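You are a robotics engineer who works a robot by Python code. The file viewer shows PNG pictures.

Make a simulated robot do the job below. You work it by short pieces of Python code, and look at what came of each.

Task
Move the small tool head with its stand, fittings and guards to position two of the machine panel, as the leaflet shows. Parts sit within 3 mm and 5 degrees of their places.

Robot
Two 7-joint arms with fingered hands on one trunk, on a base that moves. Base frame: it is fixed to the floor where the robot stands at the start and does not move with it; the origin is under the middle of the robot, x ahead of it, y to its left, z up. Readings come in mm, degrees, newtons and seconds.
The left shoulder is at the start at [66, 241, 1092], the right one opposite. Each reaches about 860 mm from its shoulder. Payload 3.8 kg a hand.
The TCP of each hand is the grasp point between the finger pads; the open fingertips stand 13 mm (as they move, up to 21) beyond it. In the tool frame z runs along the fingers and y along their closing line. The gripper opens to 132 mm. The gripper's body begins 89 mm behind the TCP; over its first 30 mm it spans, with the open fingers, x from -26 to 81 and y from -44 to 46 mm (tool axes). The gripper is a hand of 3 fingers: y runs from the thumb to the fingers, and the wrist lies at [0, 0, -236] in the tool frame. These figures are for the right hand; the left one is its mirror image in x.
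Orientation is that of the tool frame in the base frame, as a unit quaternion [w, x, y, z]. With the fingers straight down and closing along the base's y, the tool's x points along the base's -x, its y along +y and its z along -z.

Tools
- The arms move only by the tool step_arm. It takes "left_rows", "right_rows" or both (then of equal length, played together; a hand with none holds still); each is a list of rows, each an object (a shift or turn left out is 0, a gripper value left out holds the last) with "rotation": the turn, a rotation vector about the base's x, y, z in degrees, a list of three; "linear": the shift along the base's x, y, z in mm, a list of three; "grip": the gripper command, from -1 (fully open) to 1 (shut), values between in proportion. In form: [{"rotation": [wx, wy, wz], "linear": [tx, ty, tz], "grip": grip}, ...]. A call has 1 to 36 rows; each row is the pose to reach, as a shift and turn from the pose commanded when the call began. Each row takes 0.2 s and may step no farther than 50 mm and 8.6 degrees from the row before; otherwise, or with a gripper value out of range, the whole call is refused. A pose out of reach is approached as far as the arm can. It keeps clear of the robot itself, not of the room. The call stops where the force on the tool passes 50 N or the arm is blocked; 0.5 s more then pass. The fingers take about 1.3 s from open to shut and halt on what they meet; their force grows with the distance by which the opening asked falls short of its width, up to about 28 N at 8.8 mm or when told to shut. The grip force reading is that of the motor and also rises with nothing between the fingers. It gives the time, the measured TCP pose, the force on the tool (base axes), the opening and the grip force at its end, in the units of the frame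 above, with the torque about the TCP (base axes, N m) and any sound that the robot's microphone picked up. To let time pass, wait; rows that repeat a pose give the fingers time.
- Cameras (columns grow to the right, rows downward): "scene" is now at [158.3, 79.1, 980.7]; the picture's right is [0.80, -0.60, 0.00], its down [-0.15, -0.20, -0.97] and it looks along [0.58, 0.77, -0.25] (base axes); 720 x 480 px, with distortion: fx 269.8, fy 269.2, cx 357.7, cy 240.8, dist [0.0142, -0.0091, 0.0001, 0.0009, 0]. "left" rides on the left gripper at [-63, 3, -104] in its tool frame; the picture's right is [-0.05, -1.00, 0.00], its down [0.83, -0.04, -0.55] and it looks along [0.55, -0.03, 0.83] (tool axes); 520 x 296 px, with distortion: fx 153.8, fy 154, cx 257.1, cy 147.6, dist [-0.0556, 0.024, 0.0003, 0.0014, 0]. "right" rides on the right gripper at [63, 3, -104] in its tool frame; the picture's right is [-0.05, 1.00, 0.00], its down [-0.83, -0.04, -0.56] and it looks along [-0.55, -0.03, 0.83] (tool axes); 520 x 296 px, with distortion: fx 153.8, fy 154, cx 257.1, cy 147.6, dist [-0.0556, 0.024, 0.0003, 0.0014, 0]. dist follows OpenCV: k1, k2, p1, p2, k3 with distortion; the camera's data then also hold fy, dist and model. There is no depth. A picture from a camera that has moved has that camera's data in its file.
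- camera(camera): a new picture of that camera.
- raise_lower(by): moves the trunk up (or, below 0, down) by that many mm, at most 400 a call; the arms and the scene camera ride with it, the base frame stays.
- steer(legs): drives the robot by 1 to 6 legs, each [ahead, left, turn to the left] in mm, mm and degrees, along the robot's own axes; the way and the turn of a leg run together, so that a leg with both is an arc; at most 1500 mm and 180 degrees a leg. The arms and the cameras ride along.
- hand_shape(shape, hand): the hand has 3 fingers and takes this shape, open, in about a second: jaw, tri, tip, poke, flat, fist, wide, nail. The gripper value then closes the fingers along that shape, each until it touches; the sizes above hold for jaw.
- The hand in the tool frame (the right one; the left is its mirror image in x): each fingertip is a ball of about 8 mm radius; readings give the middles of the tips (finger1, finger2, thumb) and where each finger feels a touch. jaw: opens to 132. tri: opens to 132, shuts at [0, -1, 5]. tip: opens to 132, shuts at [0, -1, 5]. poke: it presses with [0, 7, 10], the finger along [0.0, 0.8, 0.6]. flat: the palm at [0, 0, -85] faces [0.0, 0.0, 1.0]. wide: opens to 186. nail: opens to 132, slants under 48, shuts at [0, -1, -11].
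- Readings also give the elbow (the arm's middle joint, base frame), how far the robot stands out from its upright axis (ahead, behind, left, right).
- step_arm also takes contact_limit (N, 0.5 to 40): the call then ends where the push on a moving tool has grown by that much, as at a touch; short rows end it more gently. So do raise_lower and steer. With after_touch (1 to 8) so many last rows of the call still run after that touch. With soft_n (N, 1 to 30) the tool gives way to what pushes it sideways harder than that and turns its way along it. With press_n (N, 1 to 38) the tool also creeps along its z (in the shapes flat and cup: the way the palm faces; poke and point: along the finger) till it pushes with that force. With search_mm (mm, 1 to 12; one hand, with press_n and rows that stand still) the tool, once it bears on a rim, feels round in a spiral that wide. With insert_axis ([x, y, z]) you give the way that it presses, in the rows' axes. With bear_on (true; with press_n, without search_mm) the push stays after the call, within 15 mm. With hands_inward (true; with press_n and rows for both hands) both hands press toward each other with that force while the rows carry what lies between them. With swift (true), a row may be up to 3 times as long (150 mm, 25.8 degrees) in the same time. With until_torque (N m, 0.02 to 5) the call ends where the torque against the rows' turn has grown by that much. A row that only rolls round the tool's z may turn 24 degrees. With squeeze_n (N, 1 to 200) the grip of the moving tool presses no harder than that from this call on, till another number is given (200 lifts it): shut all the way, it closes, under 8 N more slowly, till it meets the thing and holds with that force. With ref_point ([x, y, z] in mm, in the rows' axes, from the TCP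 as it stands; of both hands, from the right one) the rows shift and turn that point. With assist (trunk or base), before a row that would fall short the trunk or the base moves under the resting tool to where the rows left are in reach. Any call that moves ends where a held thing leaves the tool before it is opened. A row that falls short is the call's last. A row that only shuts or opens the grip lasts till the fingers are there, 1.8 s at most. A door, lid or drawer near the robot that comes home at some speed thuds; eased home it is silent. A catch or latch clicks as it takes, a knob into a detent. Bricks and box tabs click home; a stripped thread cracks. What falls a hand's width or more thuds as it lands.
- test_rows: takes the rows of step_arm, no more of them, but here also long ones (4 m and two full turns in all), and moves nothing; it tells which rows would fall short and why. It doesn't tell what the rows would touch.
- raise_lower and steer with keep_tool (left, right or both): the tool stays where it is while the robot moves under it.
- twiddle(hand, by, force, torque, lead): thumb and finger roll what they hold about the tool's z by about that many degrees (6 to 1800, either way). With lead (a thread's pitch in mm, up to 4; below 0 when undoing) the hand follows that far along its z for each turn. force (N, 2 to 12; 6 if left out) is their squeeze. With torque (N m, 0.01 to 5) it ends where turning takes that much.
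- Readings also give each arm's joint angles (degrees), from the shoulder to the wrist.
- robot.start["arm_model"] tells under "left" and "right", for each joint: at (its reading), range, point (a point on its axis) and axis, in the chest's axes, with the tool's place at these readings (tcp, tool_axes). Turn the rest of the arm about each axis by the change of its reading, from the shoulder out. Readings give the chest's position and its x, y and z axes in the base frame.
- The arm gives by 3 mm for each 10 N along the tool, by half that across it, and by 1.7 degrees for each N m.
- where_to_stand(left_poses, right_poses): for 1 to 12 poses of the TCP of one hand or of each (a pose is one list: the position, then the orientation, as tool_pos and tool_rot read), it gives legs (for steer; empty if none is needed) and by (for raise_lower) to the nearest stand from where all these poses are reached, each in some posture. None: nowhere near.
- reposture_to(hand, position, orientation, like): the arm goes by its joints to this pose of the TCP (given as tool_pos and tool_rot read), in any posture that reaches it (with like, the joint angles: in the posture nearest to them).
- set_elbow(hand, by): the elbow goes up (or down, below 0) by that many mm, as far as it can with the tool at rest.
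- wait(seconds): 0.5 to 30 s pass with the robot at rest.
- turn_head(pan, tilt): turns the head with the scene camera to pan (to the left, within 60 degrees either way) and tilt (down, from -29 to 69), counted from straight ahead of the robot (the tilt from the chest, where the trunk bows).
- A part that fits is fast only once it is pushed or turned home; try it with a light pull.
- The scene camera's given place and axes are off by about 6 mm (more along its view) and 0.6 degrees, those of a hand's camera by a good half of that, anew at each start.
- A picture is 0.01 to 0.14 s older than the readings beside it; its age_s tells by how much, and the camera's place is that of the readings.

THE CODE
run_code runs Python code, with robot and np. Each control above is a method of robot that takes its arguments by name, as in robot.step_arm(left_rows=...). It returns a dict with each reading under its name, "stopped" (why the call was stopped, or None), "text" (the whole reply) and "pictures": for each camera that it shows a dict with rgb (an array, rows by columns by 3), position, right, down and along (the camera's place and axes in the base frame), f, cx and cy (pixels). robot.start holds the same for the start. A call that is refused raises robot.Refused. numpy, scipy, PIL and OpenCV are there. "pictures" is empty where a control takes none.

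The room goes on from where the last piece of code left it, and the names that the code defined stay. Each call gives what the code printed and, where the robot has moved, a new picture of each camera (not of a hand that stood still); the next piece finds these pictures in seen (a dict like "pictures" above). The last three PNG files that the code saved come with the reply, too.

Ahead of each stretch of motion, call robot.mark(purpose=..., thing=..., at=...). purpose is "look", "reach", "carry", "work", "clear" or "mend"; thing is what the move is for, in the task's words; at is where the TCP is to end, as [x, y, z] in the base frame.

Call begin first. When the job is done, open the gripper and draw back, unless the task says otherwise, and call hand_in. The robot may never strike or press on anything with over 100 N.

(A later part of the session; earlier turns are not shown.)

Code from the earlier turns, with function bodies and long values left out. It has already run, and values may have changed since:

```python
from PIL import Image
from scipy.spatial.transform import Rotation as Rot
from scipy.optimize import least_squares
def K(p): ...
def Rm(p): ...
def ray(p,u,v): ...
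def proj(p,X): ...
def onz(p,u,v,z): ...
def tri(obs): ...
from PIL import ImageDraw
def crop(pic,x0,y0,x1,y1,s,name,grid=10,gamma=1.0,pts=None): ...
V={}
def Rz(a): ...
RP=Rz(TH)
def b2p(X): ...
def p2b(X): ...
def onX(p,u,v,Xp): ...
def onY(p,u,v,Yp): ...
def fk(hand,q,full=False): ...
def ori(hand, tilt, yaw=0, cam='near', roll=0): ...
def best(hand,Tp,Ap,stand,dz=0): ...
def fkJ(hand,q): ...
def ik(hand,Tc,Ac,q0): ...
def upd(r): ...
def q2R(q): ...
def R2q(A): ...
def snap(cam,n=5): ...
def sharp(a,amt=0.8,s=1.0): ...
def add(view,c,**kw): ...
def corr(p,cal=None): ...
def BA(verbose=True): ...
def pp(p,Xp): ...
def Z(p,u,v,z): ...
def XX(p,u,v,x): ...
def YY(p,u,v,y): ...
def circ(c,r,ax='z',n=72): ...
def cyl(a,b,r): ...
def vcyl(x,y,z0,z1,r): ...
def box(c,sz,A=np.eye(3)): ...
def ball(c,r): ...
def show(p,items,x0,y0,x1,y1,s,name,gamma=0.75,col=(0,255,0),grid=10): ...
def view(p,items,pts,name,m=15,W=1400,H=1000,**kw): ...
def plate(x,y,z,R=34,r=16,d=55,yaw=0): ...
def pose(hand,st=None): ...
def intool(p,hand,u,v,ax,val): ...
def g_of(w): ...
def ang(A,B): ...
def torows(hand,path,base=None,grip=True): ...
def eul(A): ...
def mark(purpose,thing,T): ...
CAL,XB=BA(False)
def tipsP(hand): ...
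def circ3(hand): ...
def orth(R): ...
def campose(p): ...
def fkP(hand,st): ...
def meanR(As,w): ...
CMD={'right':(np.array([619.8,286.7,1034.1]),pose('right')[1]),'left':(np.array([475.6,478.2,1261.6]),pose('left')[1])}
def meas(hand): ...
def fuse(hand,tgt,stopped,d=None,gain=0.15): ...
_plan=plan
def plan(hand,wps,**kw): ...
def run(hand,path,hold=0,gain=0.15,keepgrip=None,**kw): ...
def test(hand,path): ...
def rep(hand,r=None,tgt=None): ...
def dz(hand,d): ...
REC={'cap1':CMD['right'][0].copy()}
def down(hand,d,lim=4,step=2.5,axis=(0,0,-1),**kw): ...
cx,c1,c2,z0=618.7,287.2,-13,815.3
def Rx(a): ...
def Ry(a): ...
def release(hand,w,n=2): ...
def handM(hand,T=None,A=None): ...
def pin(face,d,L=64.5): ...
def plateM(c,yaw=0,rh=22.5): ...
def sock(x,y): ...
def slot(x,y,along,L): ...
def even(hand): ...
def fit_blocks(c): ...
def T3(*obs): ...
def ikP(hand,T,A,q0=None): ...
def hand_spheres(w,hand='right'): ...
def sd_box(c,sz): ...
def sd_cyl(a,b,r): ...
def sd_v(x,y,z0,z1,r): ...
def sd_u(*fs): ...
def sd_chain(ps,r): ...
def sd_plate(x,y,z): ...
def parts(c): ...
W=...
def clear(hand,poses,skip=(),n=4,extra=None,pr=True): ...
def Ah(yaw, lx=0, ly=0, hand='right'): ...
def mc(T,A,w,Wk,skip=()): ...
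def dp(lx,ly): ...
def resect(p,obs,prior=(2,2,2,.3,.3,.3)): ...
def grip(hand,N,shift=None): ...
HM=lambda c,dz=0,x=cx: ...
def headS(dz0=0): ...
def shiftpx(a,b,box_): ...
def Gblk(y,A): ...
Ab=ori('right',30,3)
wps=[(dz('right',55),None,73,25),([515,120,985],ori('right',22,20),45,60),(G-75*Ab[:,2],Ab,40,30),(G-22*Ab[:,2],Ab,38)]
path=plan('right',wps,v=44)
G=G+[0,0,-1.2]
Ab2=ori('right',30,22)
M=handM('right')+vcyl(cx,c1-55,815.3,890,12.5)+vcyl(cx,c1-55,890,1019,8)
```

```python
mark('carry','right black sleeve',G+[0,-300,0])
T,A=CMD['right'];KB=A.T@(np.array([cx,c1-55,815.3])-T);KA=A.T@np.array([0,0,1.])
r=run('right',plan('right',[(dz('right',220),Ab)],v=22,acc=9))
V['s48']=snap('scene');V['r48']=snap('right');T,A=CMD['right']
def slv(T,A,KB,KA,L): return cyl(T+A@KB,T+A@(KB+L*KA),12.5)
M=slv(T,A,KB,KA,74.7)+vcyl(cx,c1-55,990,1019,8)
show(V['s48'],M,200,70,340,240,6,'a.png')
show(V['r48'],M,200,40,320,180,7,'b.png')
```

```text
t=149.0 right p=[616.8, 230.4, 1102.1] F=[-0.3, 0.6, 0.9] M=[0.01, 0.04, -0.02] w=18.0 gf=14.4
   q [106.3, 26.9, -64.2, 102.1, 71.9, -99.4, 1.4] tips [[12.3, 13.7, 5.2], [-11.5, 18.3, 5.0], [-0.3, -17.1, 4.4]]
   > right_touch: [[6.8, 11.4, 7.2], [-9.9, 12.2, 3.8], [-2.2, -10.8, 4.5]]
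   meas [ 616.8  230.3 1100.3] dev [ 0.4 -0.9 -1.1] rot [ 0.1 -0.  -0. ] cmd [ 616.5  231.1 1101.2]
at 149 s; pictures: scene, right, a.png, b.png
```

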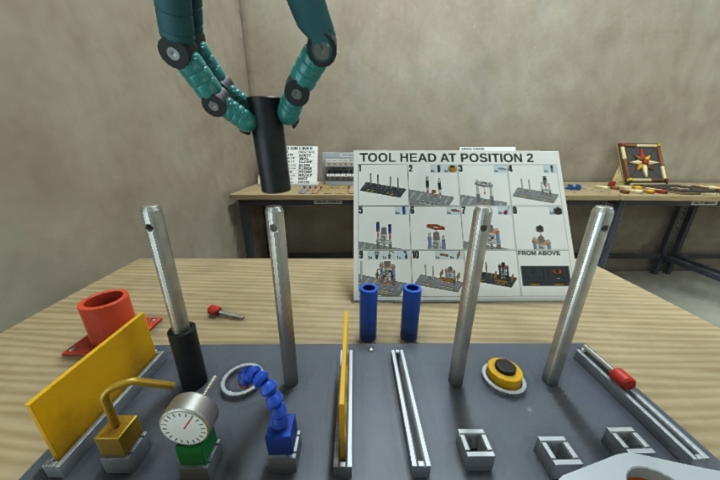

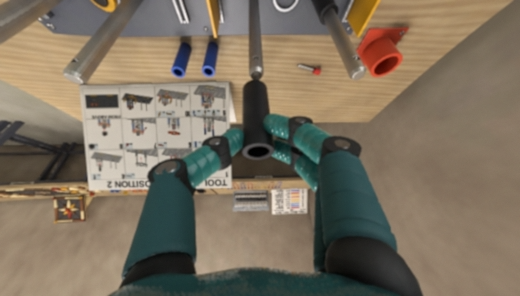

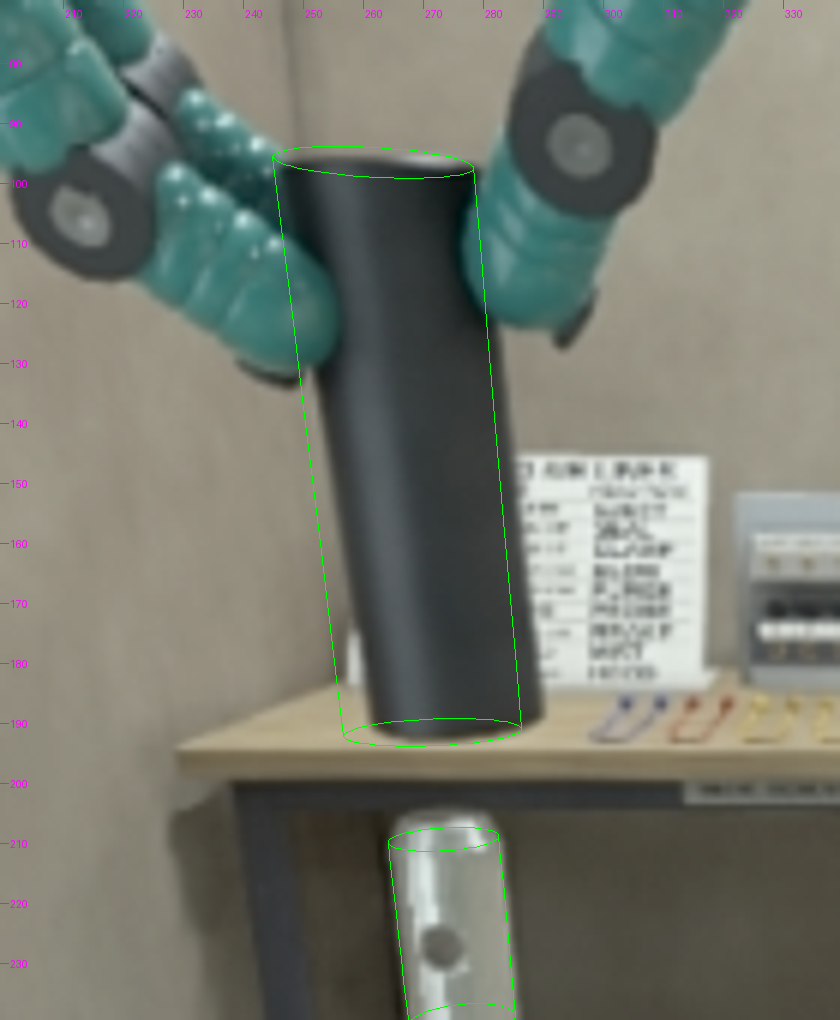

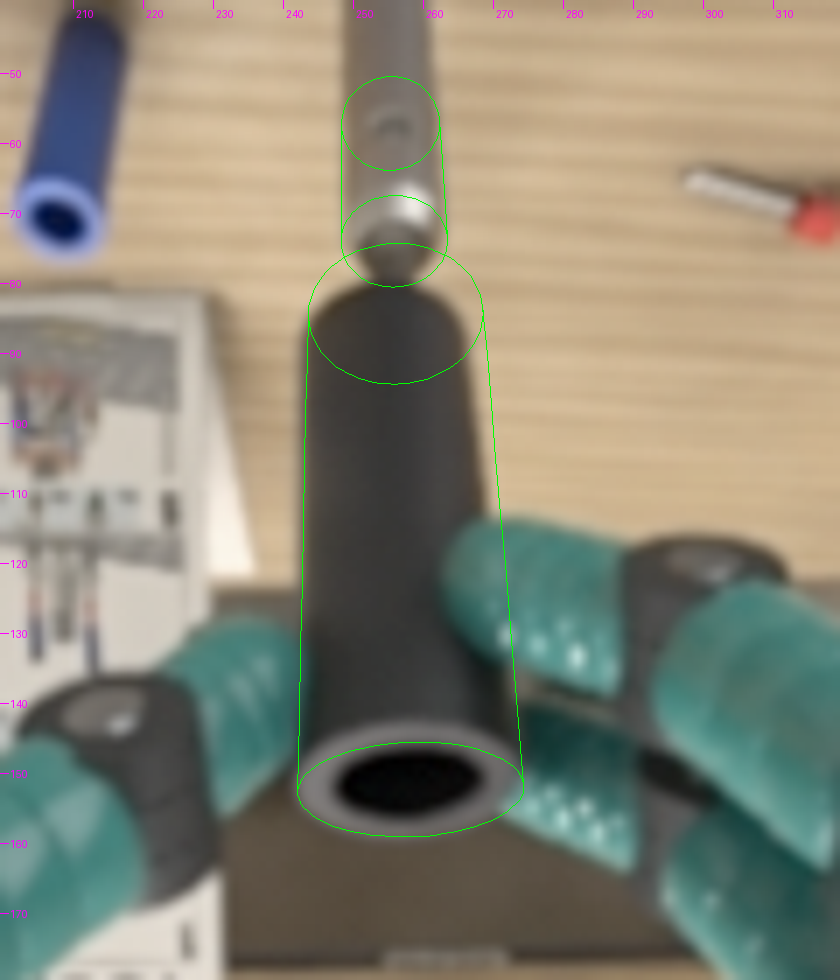

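```python
import inspect
np.set_printoptions(precision=3,suppress=True)
print(KB,KA); print(CMD['right'][1]); print(Ab2)
V['s49']=snap('scene',8);V['r49']=snap('right',8)
rep('right')
T,A=pose('right')
it=[slv(T,A,KB,KA,74.7),vcyl(cx,c1-55,902,1022.5,8)] 
uv=pp(V['s49'],T+A@KB);print(uv, pp(V['r49'],T+A@KB))
Image.fromarray(V['s49']['rgb']).resize((1440,960),Image.LANCZOS).save('a.png')
Image.fromarray(V['r49']['rgb']).resize((1560,888),Image.LANCZOS).save('b.png')
```

```text
[31.015  0.845 58.374] [-0.5    0.    -0.866]
[[-0.865 -0.052  0.499]
 [-0.045  0.999  0.026]
 [-0.5    0.    -0.866]]
[[-0.803 -0.375  0.464]
 [-0.324  0.927  0.187]
 [-0.5    0.    -0.866]]
t=149.0 right p=[616.8, 230.4, 1102.1] F=[-0.3, 0.6, 0.9] M=[0.01, 0.04, -0.02] w=18.0 gf=14.4
   q [106.3, 26.9, -64.2, 102.1, 71.9, -99.4, 1.4] tips [[12.3, 13.7, 5.2], [-11.5, 18.3, 5.0], [-0.3, -17.1, 4.4]]
(x, y, z0, z1, r)
[[272.439 190.37 ]] [[255.527  85.934]]
at 149 s; pictures: a.png, b.png
```

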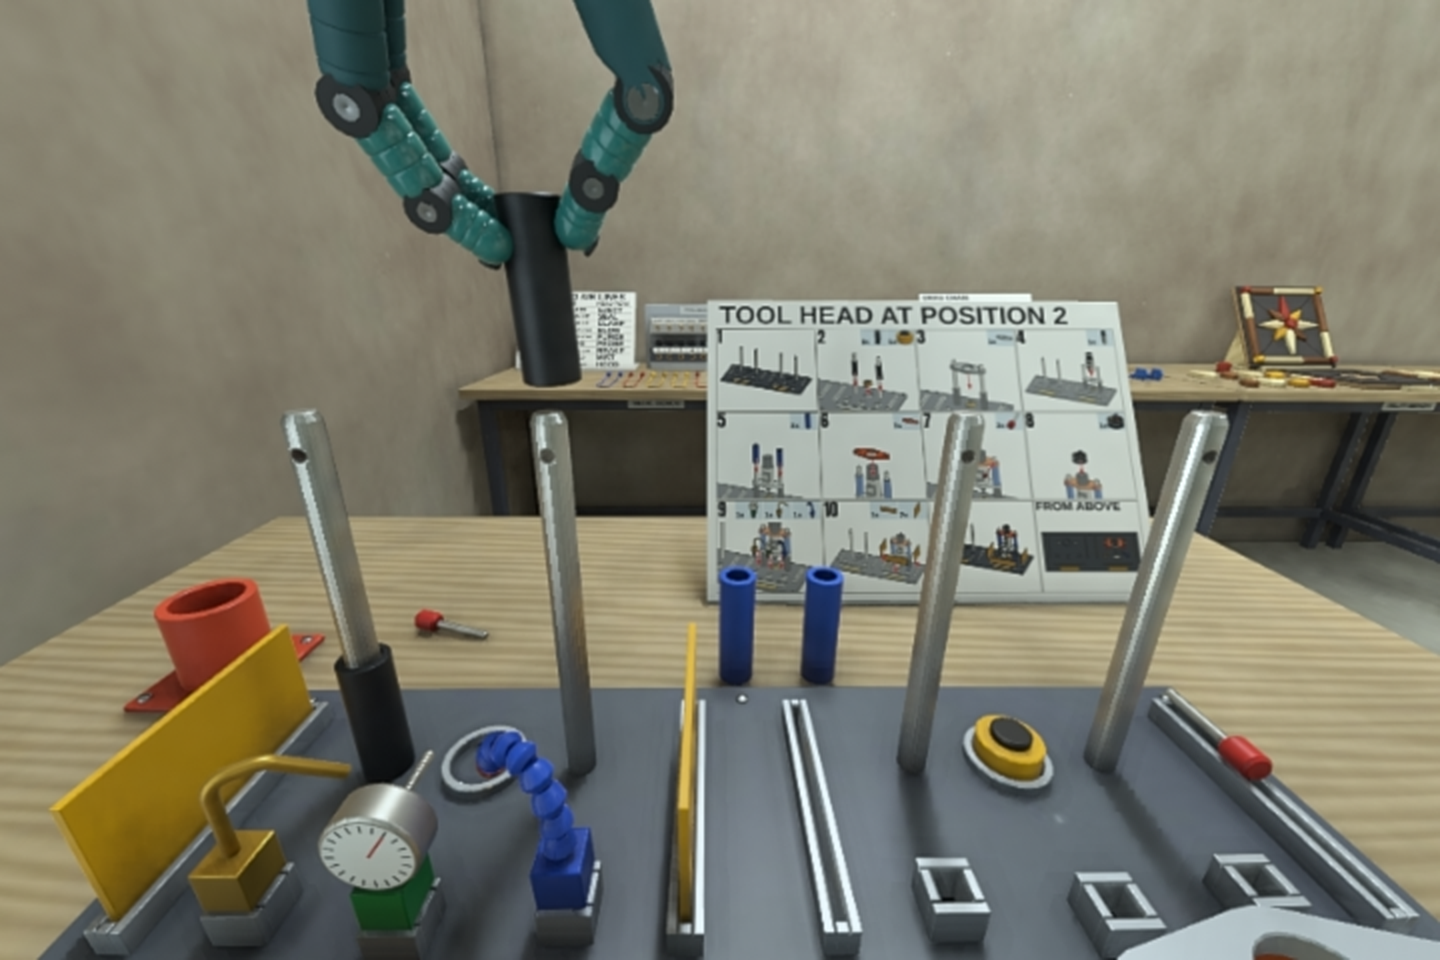

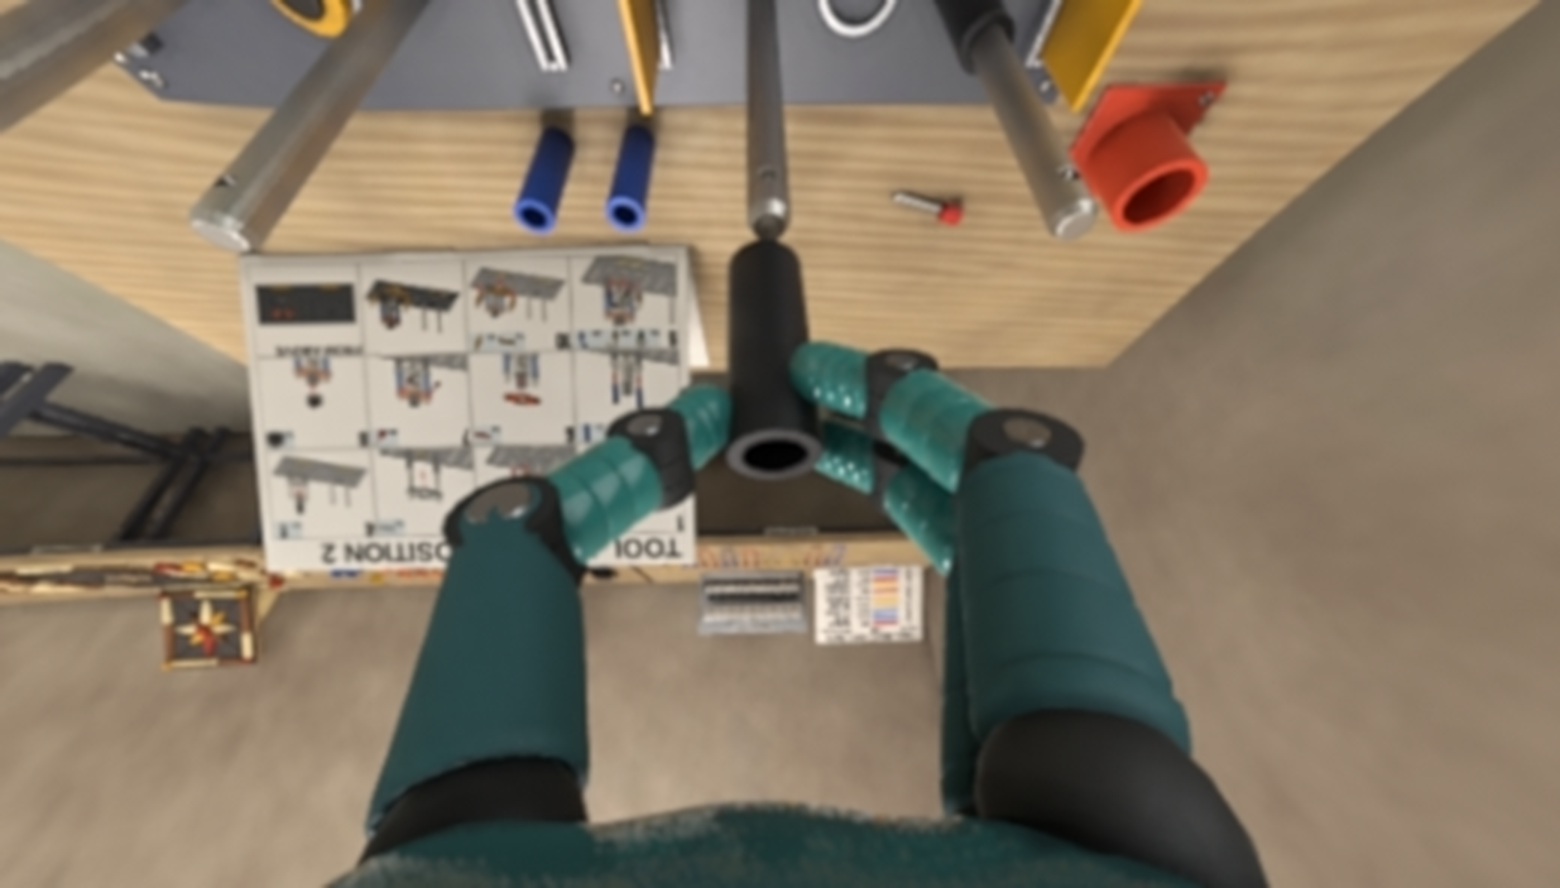

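```python
T,A=CMD['right']
it=[slv(T,A,KB,KA,74.7),vcyl(cx,c1-55,902,1022.5,8),vcyl(cx,c1+55,902,1022.5,8),vcyl(cx,c2+55,902,1022.5,8)]
show(V['s49'],it,225,85,325,245,6,'a.png',gamma=0.6)
show(V['r49'],it,215,40,305,170,8,'b.png',gamma=0.6)
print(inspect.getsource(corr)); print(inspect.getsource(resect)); print(CAL)
```

```text
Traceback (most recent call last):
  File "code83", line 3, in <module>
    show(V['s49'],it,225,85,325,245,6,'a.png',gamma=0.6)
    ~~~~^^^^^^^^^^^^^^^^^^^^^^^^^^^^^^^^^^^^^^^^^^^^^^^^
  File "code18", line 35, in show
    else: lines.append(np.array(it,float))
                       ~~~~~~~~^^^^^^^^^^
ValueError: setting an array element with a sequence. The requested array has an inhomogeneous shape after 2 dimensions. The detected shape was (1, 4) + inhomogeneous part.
at 149 s; pictures: a.png
```

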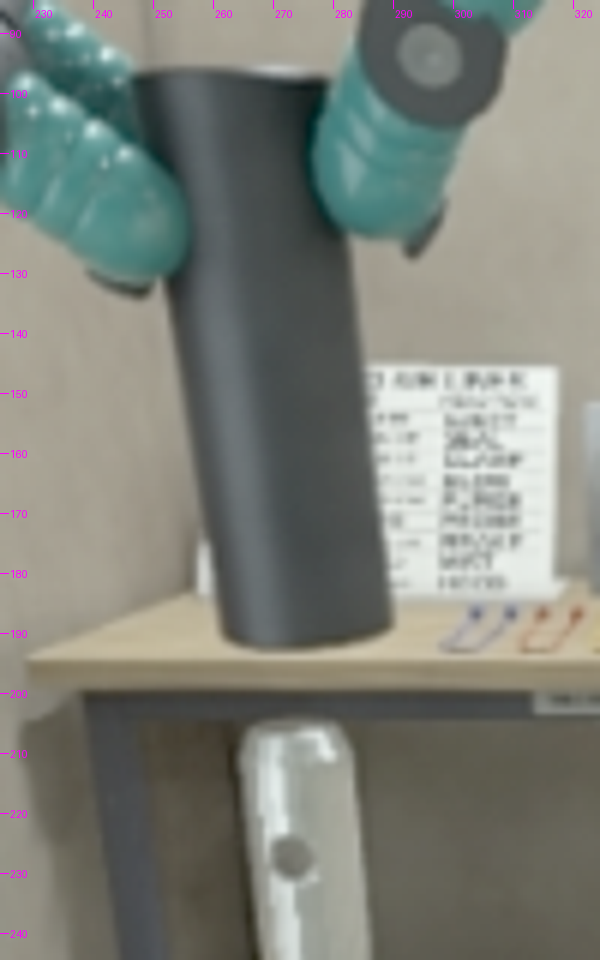

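```python
T,A=CMD['right']
it=slv(T,A,KB,KA,74.7)+vcyl(cx,c1-55,902,1022.5,8)+vcyl(cx,c1+55,902,1022.5,8)+vcyl(cx,c2+55,902,1022.5,8)
show(V['s49'],it,225,85,325,245,6,'a.png',gamma=0.6)
show(V['r49'],it,215,40,305,170,8,'b.png',gamma=0.6)
print(CAL)
```

```text
{'scene': array([ 1.822,  1.825,  1.377, -0.442, -0.41 ,  0.087]), 'left': array([-0.766,  0.589, -3.256, -0.311, -0.319,  0.099]), 'right': array([ 1.747,  1.898, -0.975, -0.219,  0.005,  0.083])}
at 149 s; pictures: a.png, b.png
```

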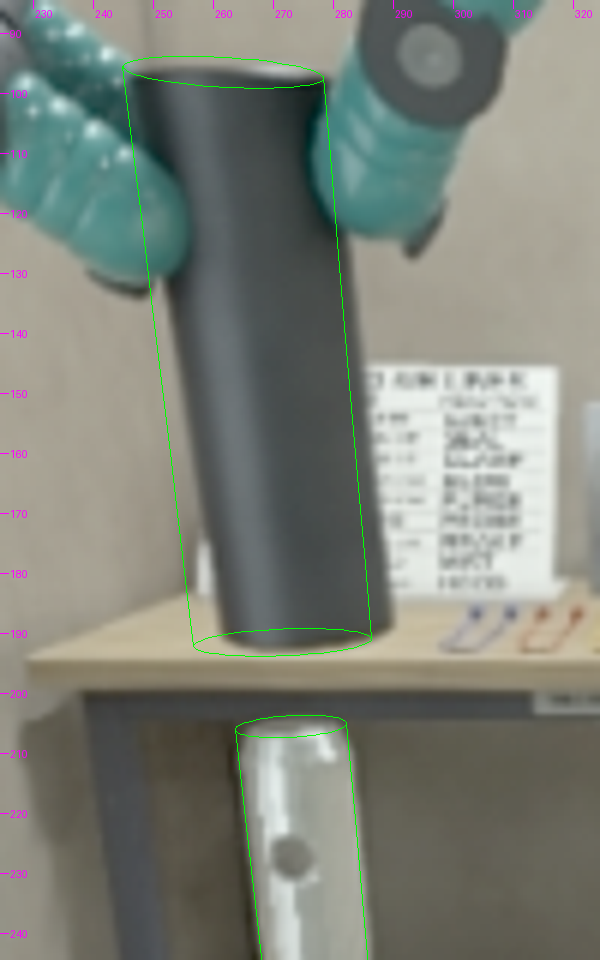

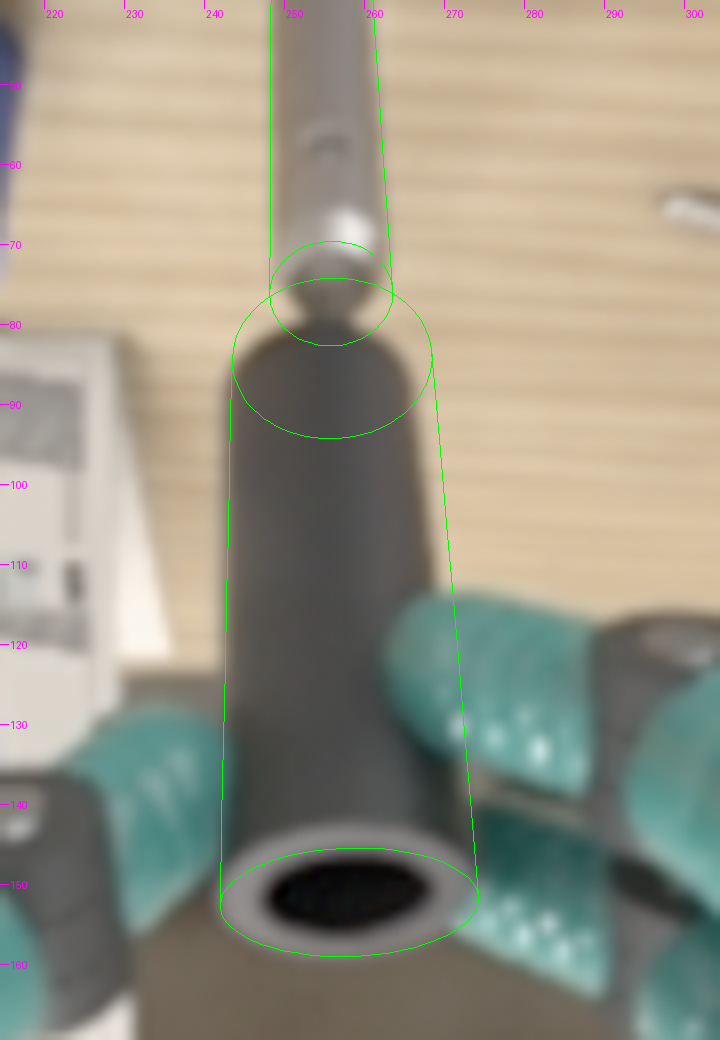

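```python
from scipy.ndimage import map_coordinates, gaussian_filter
def sil(p,a,b,r):
    # outline points of a cylinder (panel frame) with image normals
    cp=b2p(corr(p)['position']);ax=(b-a)/np.linalg.norm(b-a)
    w=cp-a;w=w-ax*(w@ax);D=np.linalg.norm(w);w/=D;n=np.cross(ax,w);P=[];Tn=[];tag=[]
    for sg in(-1,1):
        o=r*(w*r/D+sg*n*np.sqrt(1-(r/D)**2))
        for t in np.linspace(.05,.95,22): P.append(a+o+(b-a)*t);Tn.append(ax);tag.append('side')
    for nm,e,out in(('a',a,-ax),('b',b,ax)):
        seenface=(cp-e)@out>0
        for th in np.radians(np.linspace(-60,60,11)):
            for s in ([1,-1] if seenface else [1]):
                o=s*(w*np.cos(th))+n*np.sin(th);P.append(e+r*o);Tn.append(np.cross(ax,o));tag.append(nm+('n' if s>0 else 'f'))
    P=np.array(P);Tn=np.array(Tn);uv=pp(p,P);t=pp(p,P+.1*Tn)-uv;t/=np.linalg.norm(t,axis=1)[:,None]
    return uv,np.c_[-t[:,1],t[:,0]],tag
def edges(p,uv,nn,R):
    a=p['rgb'].astype(float);s=np.arange(-R-1,R+1.01,.25)
    pts=uv[:,None]+s[None,:,None]*nn[:,None]
    v=np.stack([map_coordinates(a[...,k],[pts[...,1],pts[...,0]],order=3,mode='nearest') for k in range(3)],-1)
    g=np.linalg.norm(v[:,4:]-v[:,:-4],axis=-1);sm=s[2:-2];g2=g*np.exp(-(sm/(2.*R))**2)
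    i=g2.argmax(1);teal=((v[...,1]>v[...,0]*1.25+6)&(v[...,1]>v[...,2]*.9)).any(1)
    ok=(~teal)&(g.max(1)>12)&(abs(sm[i])<R)
    return uv+sm[i][:,None]*nn,ok
def fitcyl(views,KB,KA,L,r=12.5,Rs=(5,3,2,1.5),skip=()):
    # views: list of (pic,T,A); returns base and axis in the tool frame
    e1=np.cross(KA,[0,1,0.]);e1/=np.linalg.norm(e1);e2=np.cross(KA,e1)
    def mod(x):
        k=KA+x[3]/L*e1+x[4]/L*e2;return KB+x[:3],k/np.linalg.norm(k)
    x=np.zeros(5+2*len(views))
    for R in Rs:
        obs=[]
        b,k=mod(x)
        for p,T,A in views:
            uv,nn,tag=sil(p,T+A@b,T+A@(b+L*k),r);e,ok=edges(p,uv,nn,R)
            ok&=np.array([(p['cam'],t) not in skip for t in tag]);obs.append((e,ok,nn))
        def f(x):
            b,k=mod(x);o=[]
            for j,((p,T,A),(e,ok,nn)) in enumerate(zip(views,obs)):
                uv,n2,_=sil(p,T+A@b,T+A@(b+L*k),r)
                if len(uv)!=len(e): o.append(np.zeros(ok.sum()));continue
                o.append(((uv+x[5+2*j:7+2*j]-e)*nn).sum(1)[ok]/.4)
            return np.r_[np.concatenate(o),x[5:]/.15,x[:5]/10]
        rr=least_squares(f,x,loss='soft_l1');x=rr.x
    b,k=mod(x);print('fit base',b,'axis',k,'shift',x[5:],'rms px',round(.4*np.sqrt(np.mean(rr.fun**2)),2),[int(o[1].sum()) for o in obs])
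    return b,k
Tm,Am=pose('right',V['r49']['st']);T,A=CMD['right']
b0=KB+A.T@np.array([5,-2.5,0]);k0=KB+74.7*KA-b0;k0/=np.linalg.norm(k0)
for vs in ([(V['s49'],T,A),(V['r49'],Tm,Am)],[(V['r49'],Tm,Am)]):
    b,k=fitcyl(vs,b0,k0,74.7,skip=[('scene','bn'),('scene','bf')])
    print('panel: base',T+A@b,'axis',A@k,'tilt',np.degrees(np.arccos((A@k)[2])))
    if len(vs)==2: KB1,KA1=b,k
show(V['s49'],slv(T,A,KB1,KA1,74.7),225,85,325,245,6,'a.png',gamma=0.6)
show(V['r49'],slv(Tm,Am,KB1,KA1,74.7),215,40,305,170,8,'b.png',gamma=0.6)
```

```text
fit base [26.092 -1.31  60.977] axis [-0.453  0.028 -0.891] shift [ 0.369 -0.078  0.661 -0.084] rms px 0.33 [43, 47]
panel: base [ 624.444  230.201 1035.346] axis [-0.055  0.025  0.998] tilt 3.439521480371255
fit base [25.754 -0.974 72.289] axis [-0.557  0.023 -0.83 ] shift [-0.001 -0.01 ] rms px 0.59 [61]
panel: base [ 630.368  230.85  1025.718] axis [0.066 0.026 0.997] tilt 4.060465289821869
at 149 s; pictures: a.png, b.png
```

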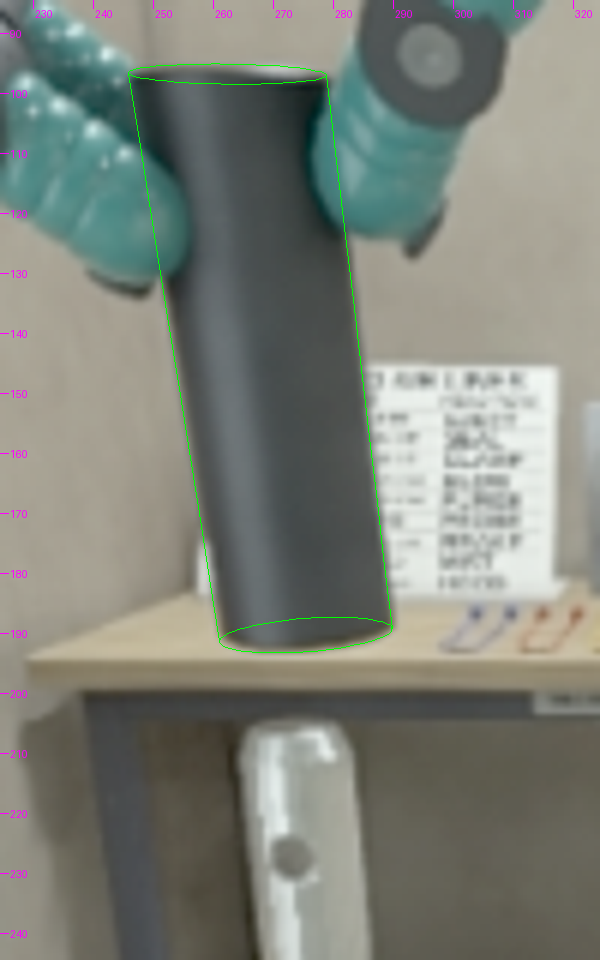

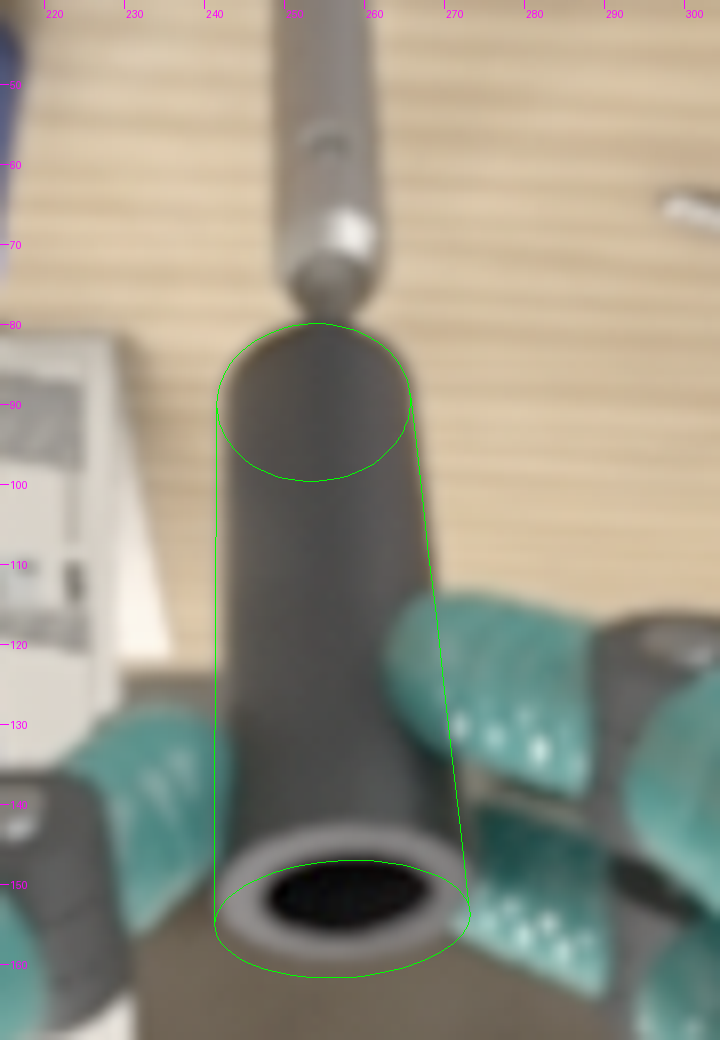

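```python
def edges(p,uv,nn,R):
    if 'lin' not in p: p['lin']=(p['rgb']/255.)**2.2
    a=p['lin'];s=np.arange(-R-1,R+1.01,.25)
    pts=uv[:,None]+s[None,:,None]*nn[:,None]
    v=np.stack([map_coordinates(a[...,k],[pts[...,1],pts[...,0]],order=3,mode='nearest') for k in range(3)],-1)
    g=np.linalg.norm(v[:,4:]-v[:,:-4],axis=-1);sm=s[2:-2];g2=g*np.exp(-(sm/(2.*R))**2)
    i=g2.argmax(1);vv=255*np.clip(v,0,1)**(1/2.2);teal=((vv[...,1]>vv[...,0]*1.25+6)&(vv[...,1]>vv[...,2]*.9)).any(1)
    ok=(~teal)&(g.max(1)>.012)&(abs(sm[i])<R)
    return uv+sm[i][:,None]*nn,ok
top=KB+74.7*KA+A.T@np.array([-1,0,0]);b0=KB+A.T@np.array([5.5,-2,0]);k0=top-b0;k0/=np.linalg.norm(k0)
for vs in ([(V['s49'],T,A),(V['r49'],Tm,Am)],[(V['r49'],Tm,Am)]):
    b,k=fitcyl(vs,b0,k0,74.7,Rs=(2,1.5,1.2),skip=[('scene','bn'),('scene','bf')])
    print('panel: base',T+A@b,'axis',A@k,'tilt',np.degrees(np.arccos((A@k)[2])))
    if len(vs)==2: KB1,KA1=b,k
show(V['s49'],slv(T,A,KB1,KA1,74.7),225,85,325,245,6,'a.png',gamma=0.6)
show(V['r49'],slv(Tm,Am,KB1,KA1,74.7),215,40,305,170,8,'b.png',gamma=0.6)
print(shiftpx(V['r48'],V['r49'],(238,75,275,165)))
```

```text
fit base [26.466 -1.223 61.838] axis [-0.428  0.027 -0.904] shift [ 0.504 -0.179  0.489 -0.169] rms px 0.49 [39, 59]
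panel: base [ 624.546  230.294 1034.413] axis [-0.083  0.023  0.996] tilt 4.925365858834652
fit base [26.652 -0.834 63.538] axis [-0.457  0.033 -0.889] shift [-0.001 -0.004] rms px 0.41 [63]
panel: base [ 625.214  230.718 1032.848] axis [-0.05   0.03   0.998] tilt 3.360324090859146
None
at 149 s; pictures: a.png, b.png, c.png
```

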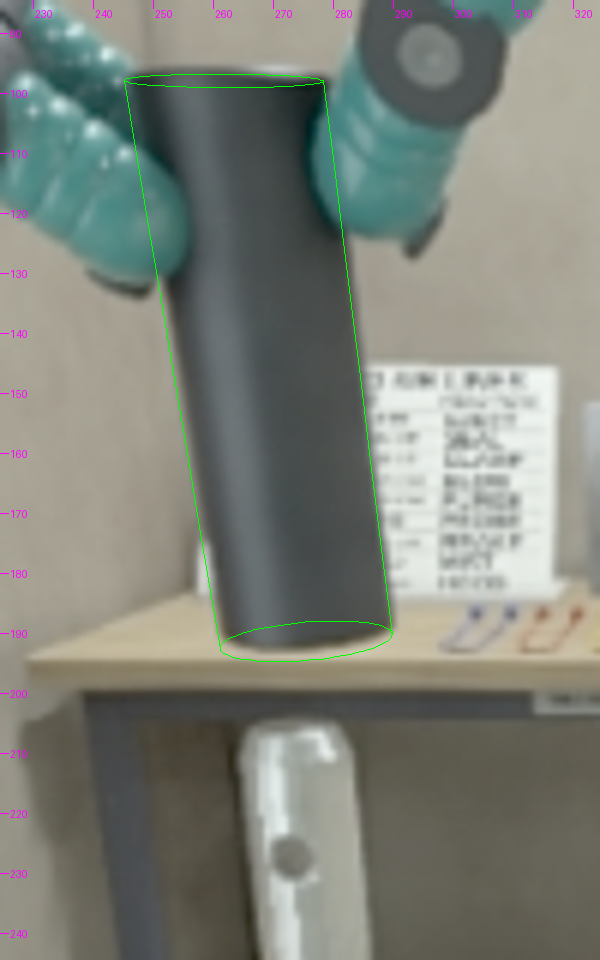

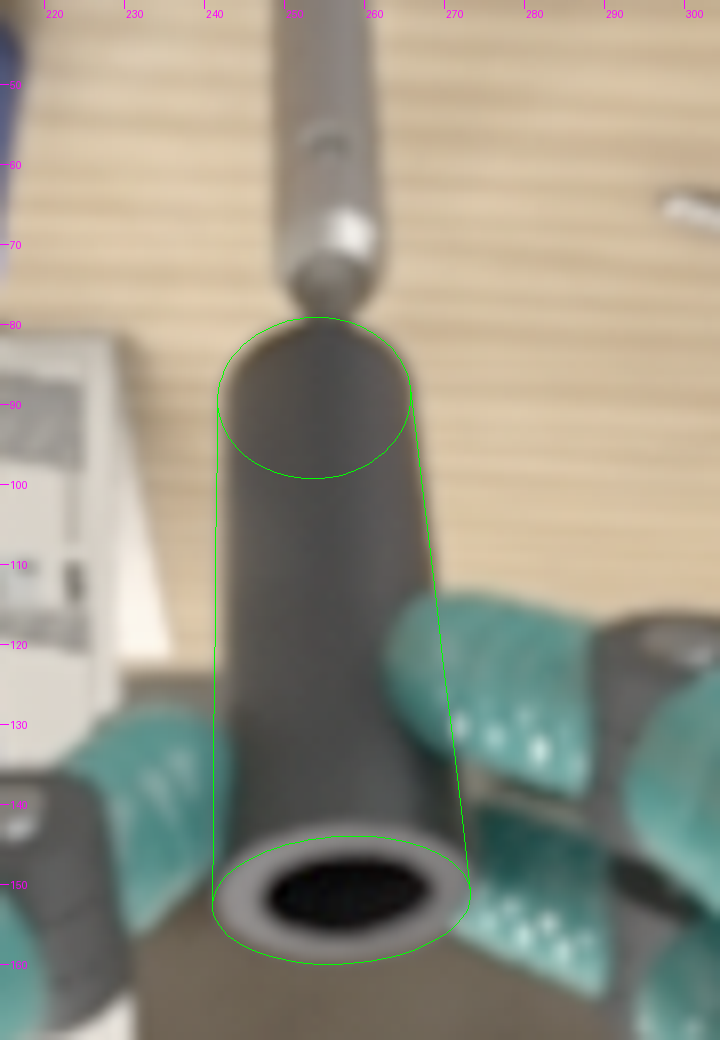

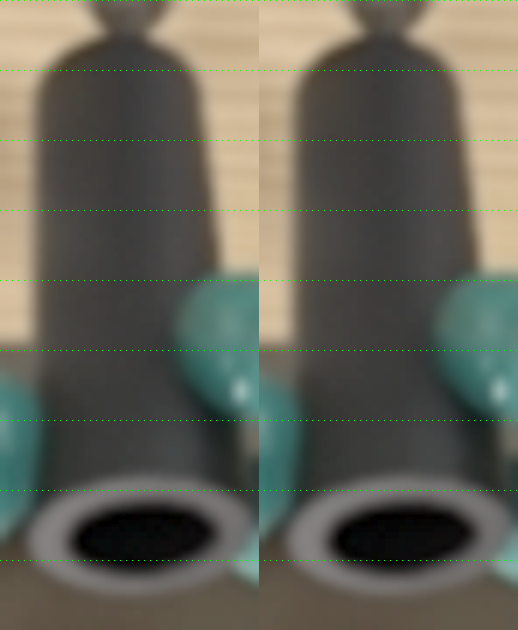

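```python
def edges(p,uv,nn,R):
    a=p['rgb'].astype(float);s=np.arange(-R-1,R+1.01,.25)
    pts=uv[:,None]+s[None,:,None]*nn[:,None]
    v=np.stack([map_coordinates(a[...,k],[pts[...,1],pts[...,0]],order=3,mode='nearest') for k in range(3)],-1)
    g=np.linalg.norm(v[:,4:]-v[:,:-4],axis=-1);sm=s[2:-2];g2=g*np.exp(-(sm/(2.*R))**2)
    i=g2.argmax(1);teal=((v[...,1]>v[...,0]*1.25+6)&(v[...,1]>v[...,2]*.9)).any(1)
    ok=(~teal)&(g.max(1)>10)&(abs(sm[i])<R)
    return uv+sm[i][:,None]*nn,ok
for r in (12,12.25,12.5):
    b,k=fitcyl([(V['s49'],T,A),(V['r49'],Tm,Am)],KB1+A.T@[0,0,1],KA1,74.7,r=r,Rs=(2,1.5,1.2),skip=[('scene','bn'),('scene','bf')])
    print(r,'panel: base',T+A@b,'axis',A@k,'tilt',np.degrees(np.arccos((A@k)[2])))
    if r==12.25: KB2,KA2=b,k
def upright(A,k,to=(0,0,1.)):
    v=A@k;c=np.cross(v,to);return Rot.from_rotvec(c/np.linalg.norm(c)*np.arcsin(np.linalg.norm(c))).as_matrix()@A
Ains=upright(Ab2,KA2)
Tins=np.array([cx,c2-55,1028])-Ains@KB2
print(Tins,W.keys())
Tseat=np.array([cx,c2-55,815.3])-Ains@KB2;print(Tseat)
clear('right',[(Tseat+[0,0,z],Ains,w) for z in (0,10,20,40,60) for w in (18,38)])
Tseat2=np.array([cx,c2-55,815.3])-Ab2@KB;print(Tseat2)
clear('right',[(Tseat2+[0,0,z],Ab2,w) for z in (0,10,20,40,60) for w in (18,38)])
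```

```text
fit base [26.873 -0.824 60.513] axis [-0.448  0.015 -0.894] shift [ 0.396 -0.105  0.331 -0.104] rms px 0.43 [34, 53]
12 panel: base [ 623.512  230.639 1035.357] axis [-0.059  0.012  0.998] tilt 3.4627633550946166
fit base [26.564 -1.152 60.512] axis [-0.447  0.022 -0.894] shift [ 0.543 -0.027  0.598 -0.028] rms px 0.4 [43, 51]
12.25 panel: base [ 623.795  230.326 1035.512] axis [-0.061  0.018  0.998] tilt 3.675724354369869
fit base [26.188 -1.401 60.673] axis [-0.447  0.026 -0.894] shift [ 0.31  -0.053  0.636 -0.066] rms px 0.31 [42, 46]
12.5 panel: base [ 624.214  230.098 1035.56 ] axis [-0.061  0.022  0.998] tilt 3.7355770300879327
[ 615.77   -69.485 1094.014] dict_keys(['table', 'panel', 'holder', 'leaflet', 'post1L', 'post1R', 'sock1', 'slots1', 'ring1', 'post2L', 'post2R', 'sock2', 'slots2', 'ring2', 'brass', 'gauge', 'hose', 'guardL', 'guardR', 'guardF', 'blackL', 'blackR', 'blueR', 'blueL', 'pinR', 'puck', 'plates'])
[615.77  -69.485 881.314]
  clear: post2R -1.2 (box), puck 30.2 (nail), pinR 41.8 (thumb0), ring2 42.9 (nail)
[616.858 -69.655 881.361]
  clear: post2R 1.8 (thumb0), puck 28.9 (nail), ring2 41.8 (nail), pinR 42.4 (thumb0)
at 149 s; pictures: none, as the robot has not moved
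```

```python
KBs,KAs=np.array([26.5,-1.15,60.6]),np.array([-0.444,0.023,-0.896]);KAs/=np.linalg.norm(KAs)
Ains=upright(Ab2,KAs);Tins=np.array([cx,c2-55,1027])-Ains@KBs
W.pop('blackR')
path=plan('right',[((616,60,1106),None,None,100),((616,-60,1103),Ains,None,10),(Tins,Ains)],v=40)
path=plan('right',[((616,-55,1105),Ains,None,14),(Tins,Ains)],v=40)
print(len(path),[np.round(T+A@KBs,0).tolist() for T,A,w in path])
mark('carry','black sleeve',Tins)
run('right',path,hold=1,squeeze_n=15)
V['s50']=snap('scene',8);V['r50']=snap('right',8)
def chk(s,r,hand,KB_,KA_,L,y,ztop=1022.5,zb=None,gamma=.6):
    T,A=CMD[hand];Tm,Am=pose(hand,r['st'])
    post=vcyl(cx,y,ztop-60,ztop,8)
    u,v=pp(s,[cx,y,ztop])[0].astype(int);show(s,slv(T,A,KB_,KA_,L)+post,u-45,max(v-120,0),u+55,v+40,6,'a.png',gamma=gamma)
    u,v=pp(r,[cx,y,ztop])[0].astype(int);show(r,slv(Tm,Am,KB_,KA_,L)+post,u-45,max(v-40,0),u+45,v+90,8,'b.png',gamma=gamma)
chk(V['s50'],V['r50'],'right',KBs,KAs,74.7,c2-55)
```

```text
11 [[624.0, 222.0, 1036.0], [623.0, 199.0, 1036.0], [623.0, 163.0, 1036.0], [622.0, 124.0, 1037.0], [621.0, 85.0, 1037.0], [621.0, 45.0, 1038.0], [620.0, 6.0, 1038.0], [619.0, -27.0, 1039.0], [619.0, -49.0, 1038.0], [619.0, -63.0, 1031.0], [619.0, -68.0, 1027.0]]
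t=151.6 right p=[617.8, -70.0, 1093.6] F=[0.0, 0.1, 0.4] M=[-0.01, 0.01, -0.01] w=18.1 gf=15.1
   q [78.3, 83.6, -47.3, 123.4, 91.1, -78.6, -51.2] tips [[12.3, 13.7, 5.2], [-12.0, 16.9, 5.0], [-0.3, -17.1, 4.4]]
   > right_touch: [[7.2, 10.1, 8.5], [-9.8, 12.2, 3.9], [-1.4, -11.2, 5.1]]
   meas [ 617.148  -69.635 1092.149] dev [ 1.243 -0.11  -0.926] rot [-0.092 -0.049  0.209] cmd [ 616.091  -69.542 1092.935]
at 152 s; pictures: scene, right, a.png, b.png
```

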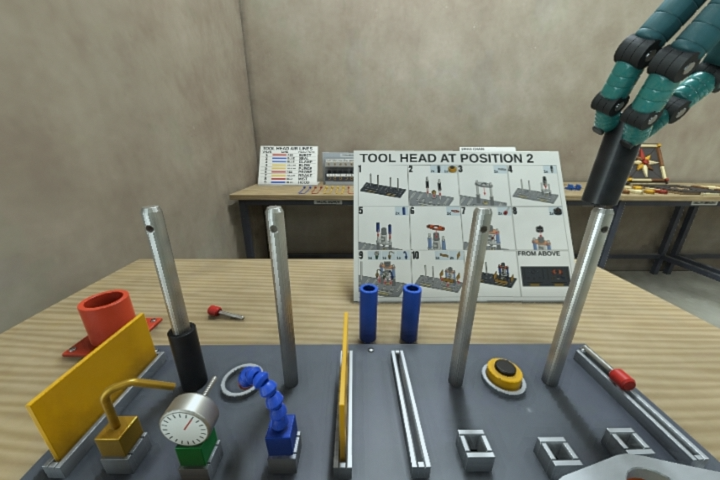

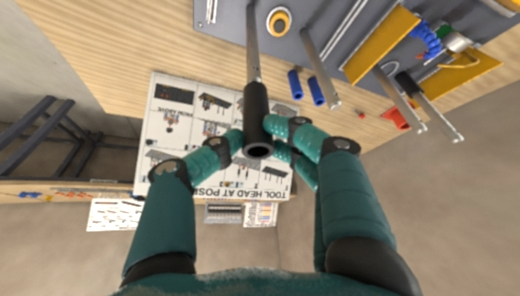

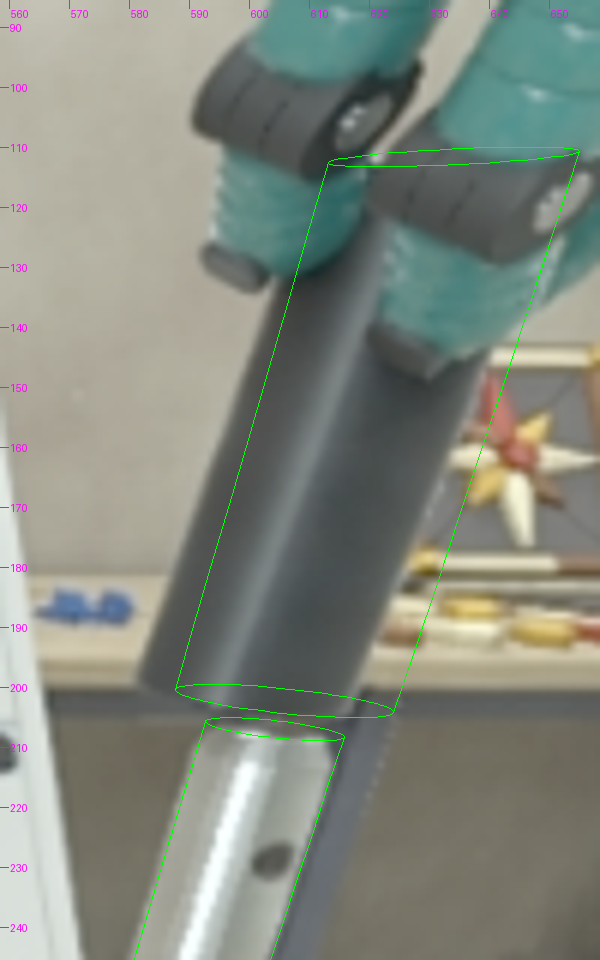

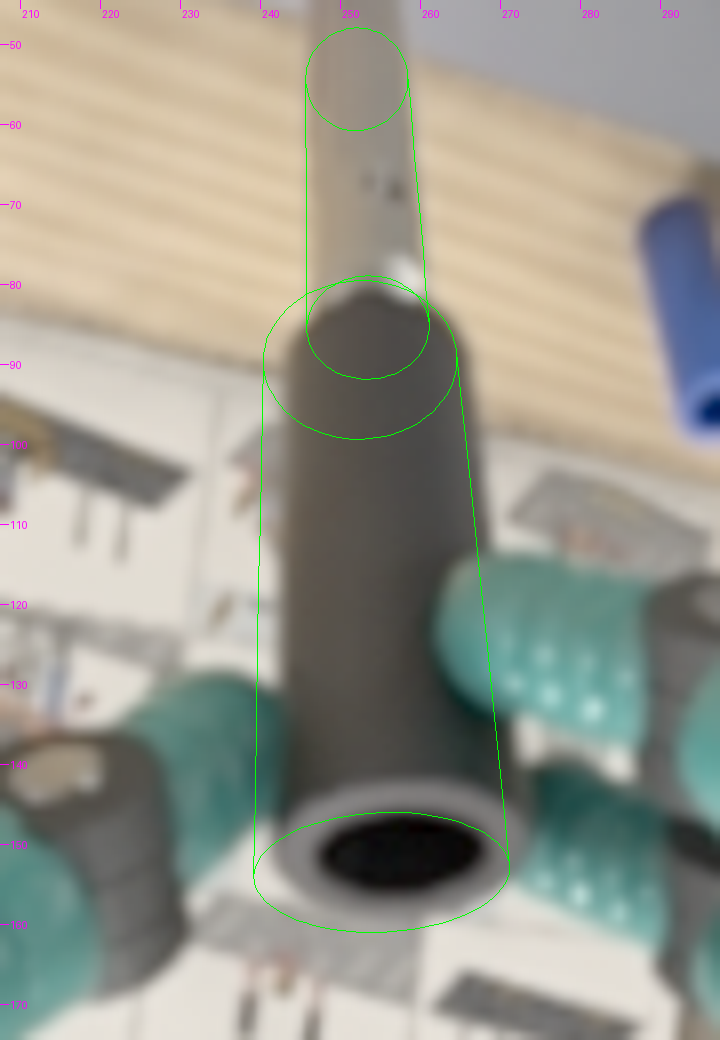

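```python
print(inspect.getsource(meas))
# rigid mount of the hand cameras from all pictures so far
MNT={}
for h in('left','right'):
    Ps=[];Rs=[]
    for k,p in V.items():
        if isinstance(p,dict) and p.get('cam')==h and 'st' in p:
            T_,A_=pose(h,p['st']);Ps.append(A_.T@(b2p(p['position'])-T_));Rs.append(A_.T@RP.T@orth(Rm(p).T))
    MNT[h]=(np.mean(Ps,0),Rot.from_matrix(np.array(Rs)).mean().as_matrix());print(h,len(Ps),MNT[h][0],np.std(Ps,0))
def rigid(p,T=None,A=None):
    h=p['cam']
    if T is None: T,A=CMD[h]
    q=dict(p);q['position']=p2b(T+A@MNT[h][0]);R=(RP@A@MNT[h][1]).T;q['right'],q['down'],q['along']=R;q['TA']=(np.array(T),A);return q
def rect(p,P,hw,z0,z1,s=8,gamma=.6,n=None,up=None):
    # picture resampled on the upright plane through P that faces the camera; columns: mm to the left->right as seen
    cp=b2p(corr(p)['position']);d=np.array(P,float)-cp;d[2]=0;d/=np.linalg.norm(d);e=np.array([d[1],-d[0],0]) if n is None else np.array(n,float)
    xs=np.arange(-hw,hw,1/s)+.5/s;zs=np.arange(z1,z0,-1/s)-.5/s
    G=np.array([P[0],P[1],0.])+xs[None,:,None]*e+zs[:,None,None]*np.array([0,0,1.])
    uv=pp(p,G.reshape(-1,3)).reshape(len(zs),len(xs),2)
    im=np.stack([map_coordinates(p['rgb'][...,k].astype(float),[uv[...,1],uv[...,0]],order=3,mode='nearest') for k in range(3)],-1)
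    return im,xs,zs,e
def rshow(ps,P,hw,z0,z1,name='a.png',s=8,gamma=.6,lines=(-12.5,-8,0,8,12.5),zl=()):
    ims=[];out=[]
    for p in ps:
        im,xs,zs,e=rect(p,P,hw,z0,z1,s);out.append((im,xs,zs,e))
        I=Image.fromarray((255*np.clip(im/255,0,1)**gamma).astype(np.uint8));d=ImageDraw.Draw(I)
        for x in lines:
            for y in range(0,I.size[1],8): d.line([(x+hw)*s,y,(x+hw)*s,y+2],fill=(0,255,0))
        for z in zl:
            for x in range(0,I.size[0],8): d.line([x,(z1-z)*s,x+2,(z1-z)*s],fill=(255,0,0))
        for z in range(int(z0//10+1)*10,int(z1),10): d.line([0,(z1-z)*s,8,(z1-z)*s],fill=(255,0,255));d.text((10,(z1-z)*s-5),str(z),fill=(255,0,255))
        for x in range(-int(hw//5)*5,int(hw)+1,5): d.line([(x+hw)*s,0,(x+hw)*s,8],fill=(255,0,255));d.text(((x+hw)*s+2,8),str(x),fill=(255,0,255))
        d.text((40,I.size[1]-12),f"{p['cam']} right={np.round(e[:2],2).tolist()}",fill=(255,0,0));ims.append(np.array(I));ims.append(np.zeros((I.size[1],6,3),np.uint8))
    Image.fromarray(np.concatenate(ims,1)).save(name);return out
def mid(o,za,zb,r,c=0,R=3.5):
    im,xs,zs,e=o;m=(zs>za)&(zs<zb);g=np.linalg.norm(im[m][:,4:]-im[m][:,:-4],axis=-1).mean(0);x=xs[2:-2];E=[]
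    for sg in(-1,1):
        k=abs(x-(c+sg*r))<R;E.append(x[k][g[k].argmax()])
    return round((E[0]+E[1])/2,2),round((E[1]-E[0])/2,2)
V['r50']=rigid(V['r50'])
O=rshow([V['s50'],V['r50']],(cx,c2-55),30,965,1085,zl=(1022.5,))
for o,c in zip(O,(-3.5,0)): print(o[3],'post',mid(o,985,1010,8),'sleeve low',mid(o,1032,1045,12.3,c),'high',mid(o,1050,1062,12.3,c))
```

```text
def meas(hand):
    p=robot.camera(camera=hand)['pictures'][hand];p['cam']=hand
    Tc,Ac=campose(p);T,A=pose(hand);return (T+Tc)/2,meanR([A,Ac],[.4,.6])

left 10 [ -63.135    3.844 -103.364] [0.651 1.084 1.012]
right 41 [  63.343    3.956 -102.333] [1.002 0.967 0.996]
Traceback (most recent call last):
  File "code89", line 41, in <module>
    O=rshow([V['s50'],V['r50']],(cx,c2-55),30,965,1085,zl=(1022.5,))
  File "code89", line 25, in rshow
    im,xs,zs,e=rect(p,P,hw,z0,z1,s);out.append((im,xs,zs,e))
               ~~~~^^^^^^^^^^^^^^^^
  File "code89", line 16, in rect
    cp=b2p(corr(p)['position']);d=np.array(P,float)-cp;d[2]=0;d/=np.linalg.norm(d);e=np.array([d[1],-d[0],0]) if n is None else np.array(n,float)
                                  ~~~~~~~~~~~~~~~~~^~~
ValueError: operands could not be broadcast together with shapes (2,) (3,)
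at 152 s; pictures: none, as the robot has not moved
```

```python
O=rshow([V['s50'],V['r50']],(cx,c2-55,0),30,965,1085,zl=(1022.5,))
for o,c in zip(O,(-3.5,0)): print(o[3],'post',mid(o,985,1010,8),'sleeve low',mid(o,1032,1045,12.3,c),'high',mid(o,1050,1062,12.3,c))
```

```text
[-0.687 -0.727  0.   ] post (np.float64(-0.31), np.float64(8.12)) sleeve low (np.float64(-4.75), np.float64(12.56)) high (np.float64(-3.81), np.float64(12.5))
[ 0.342 -0.94   0.   ] post (np.float64(-1.62), np.float64(7.81)) sleeve low (np.float64(-2.19), np.float64(12.0)) high (np.float64(-2.06), np.float64(12.25))
at 152 s; pictures: a.png
```

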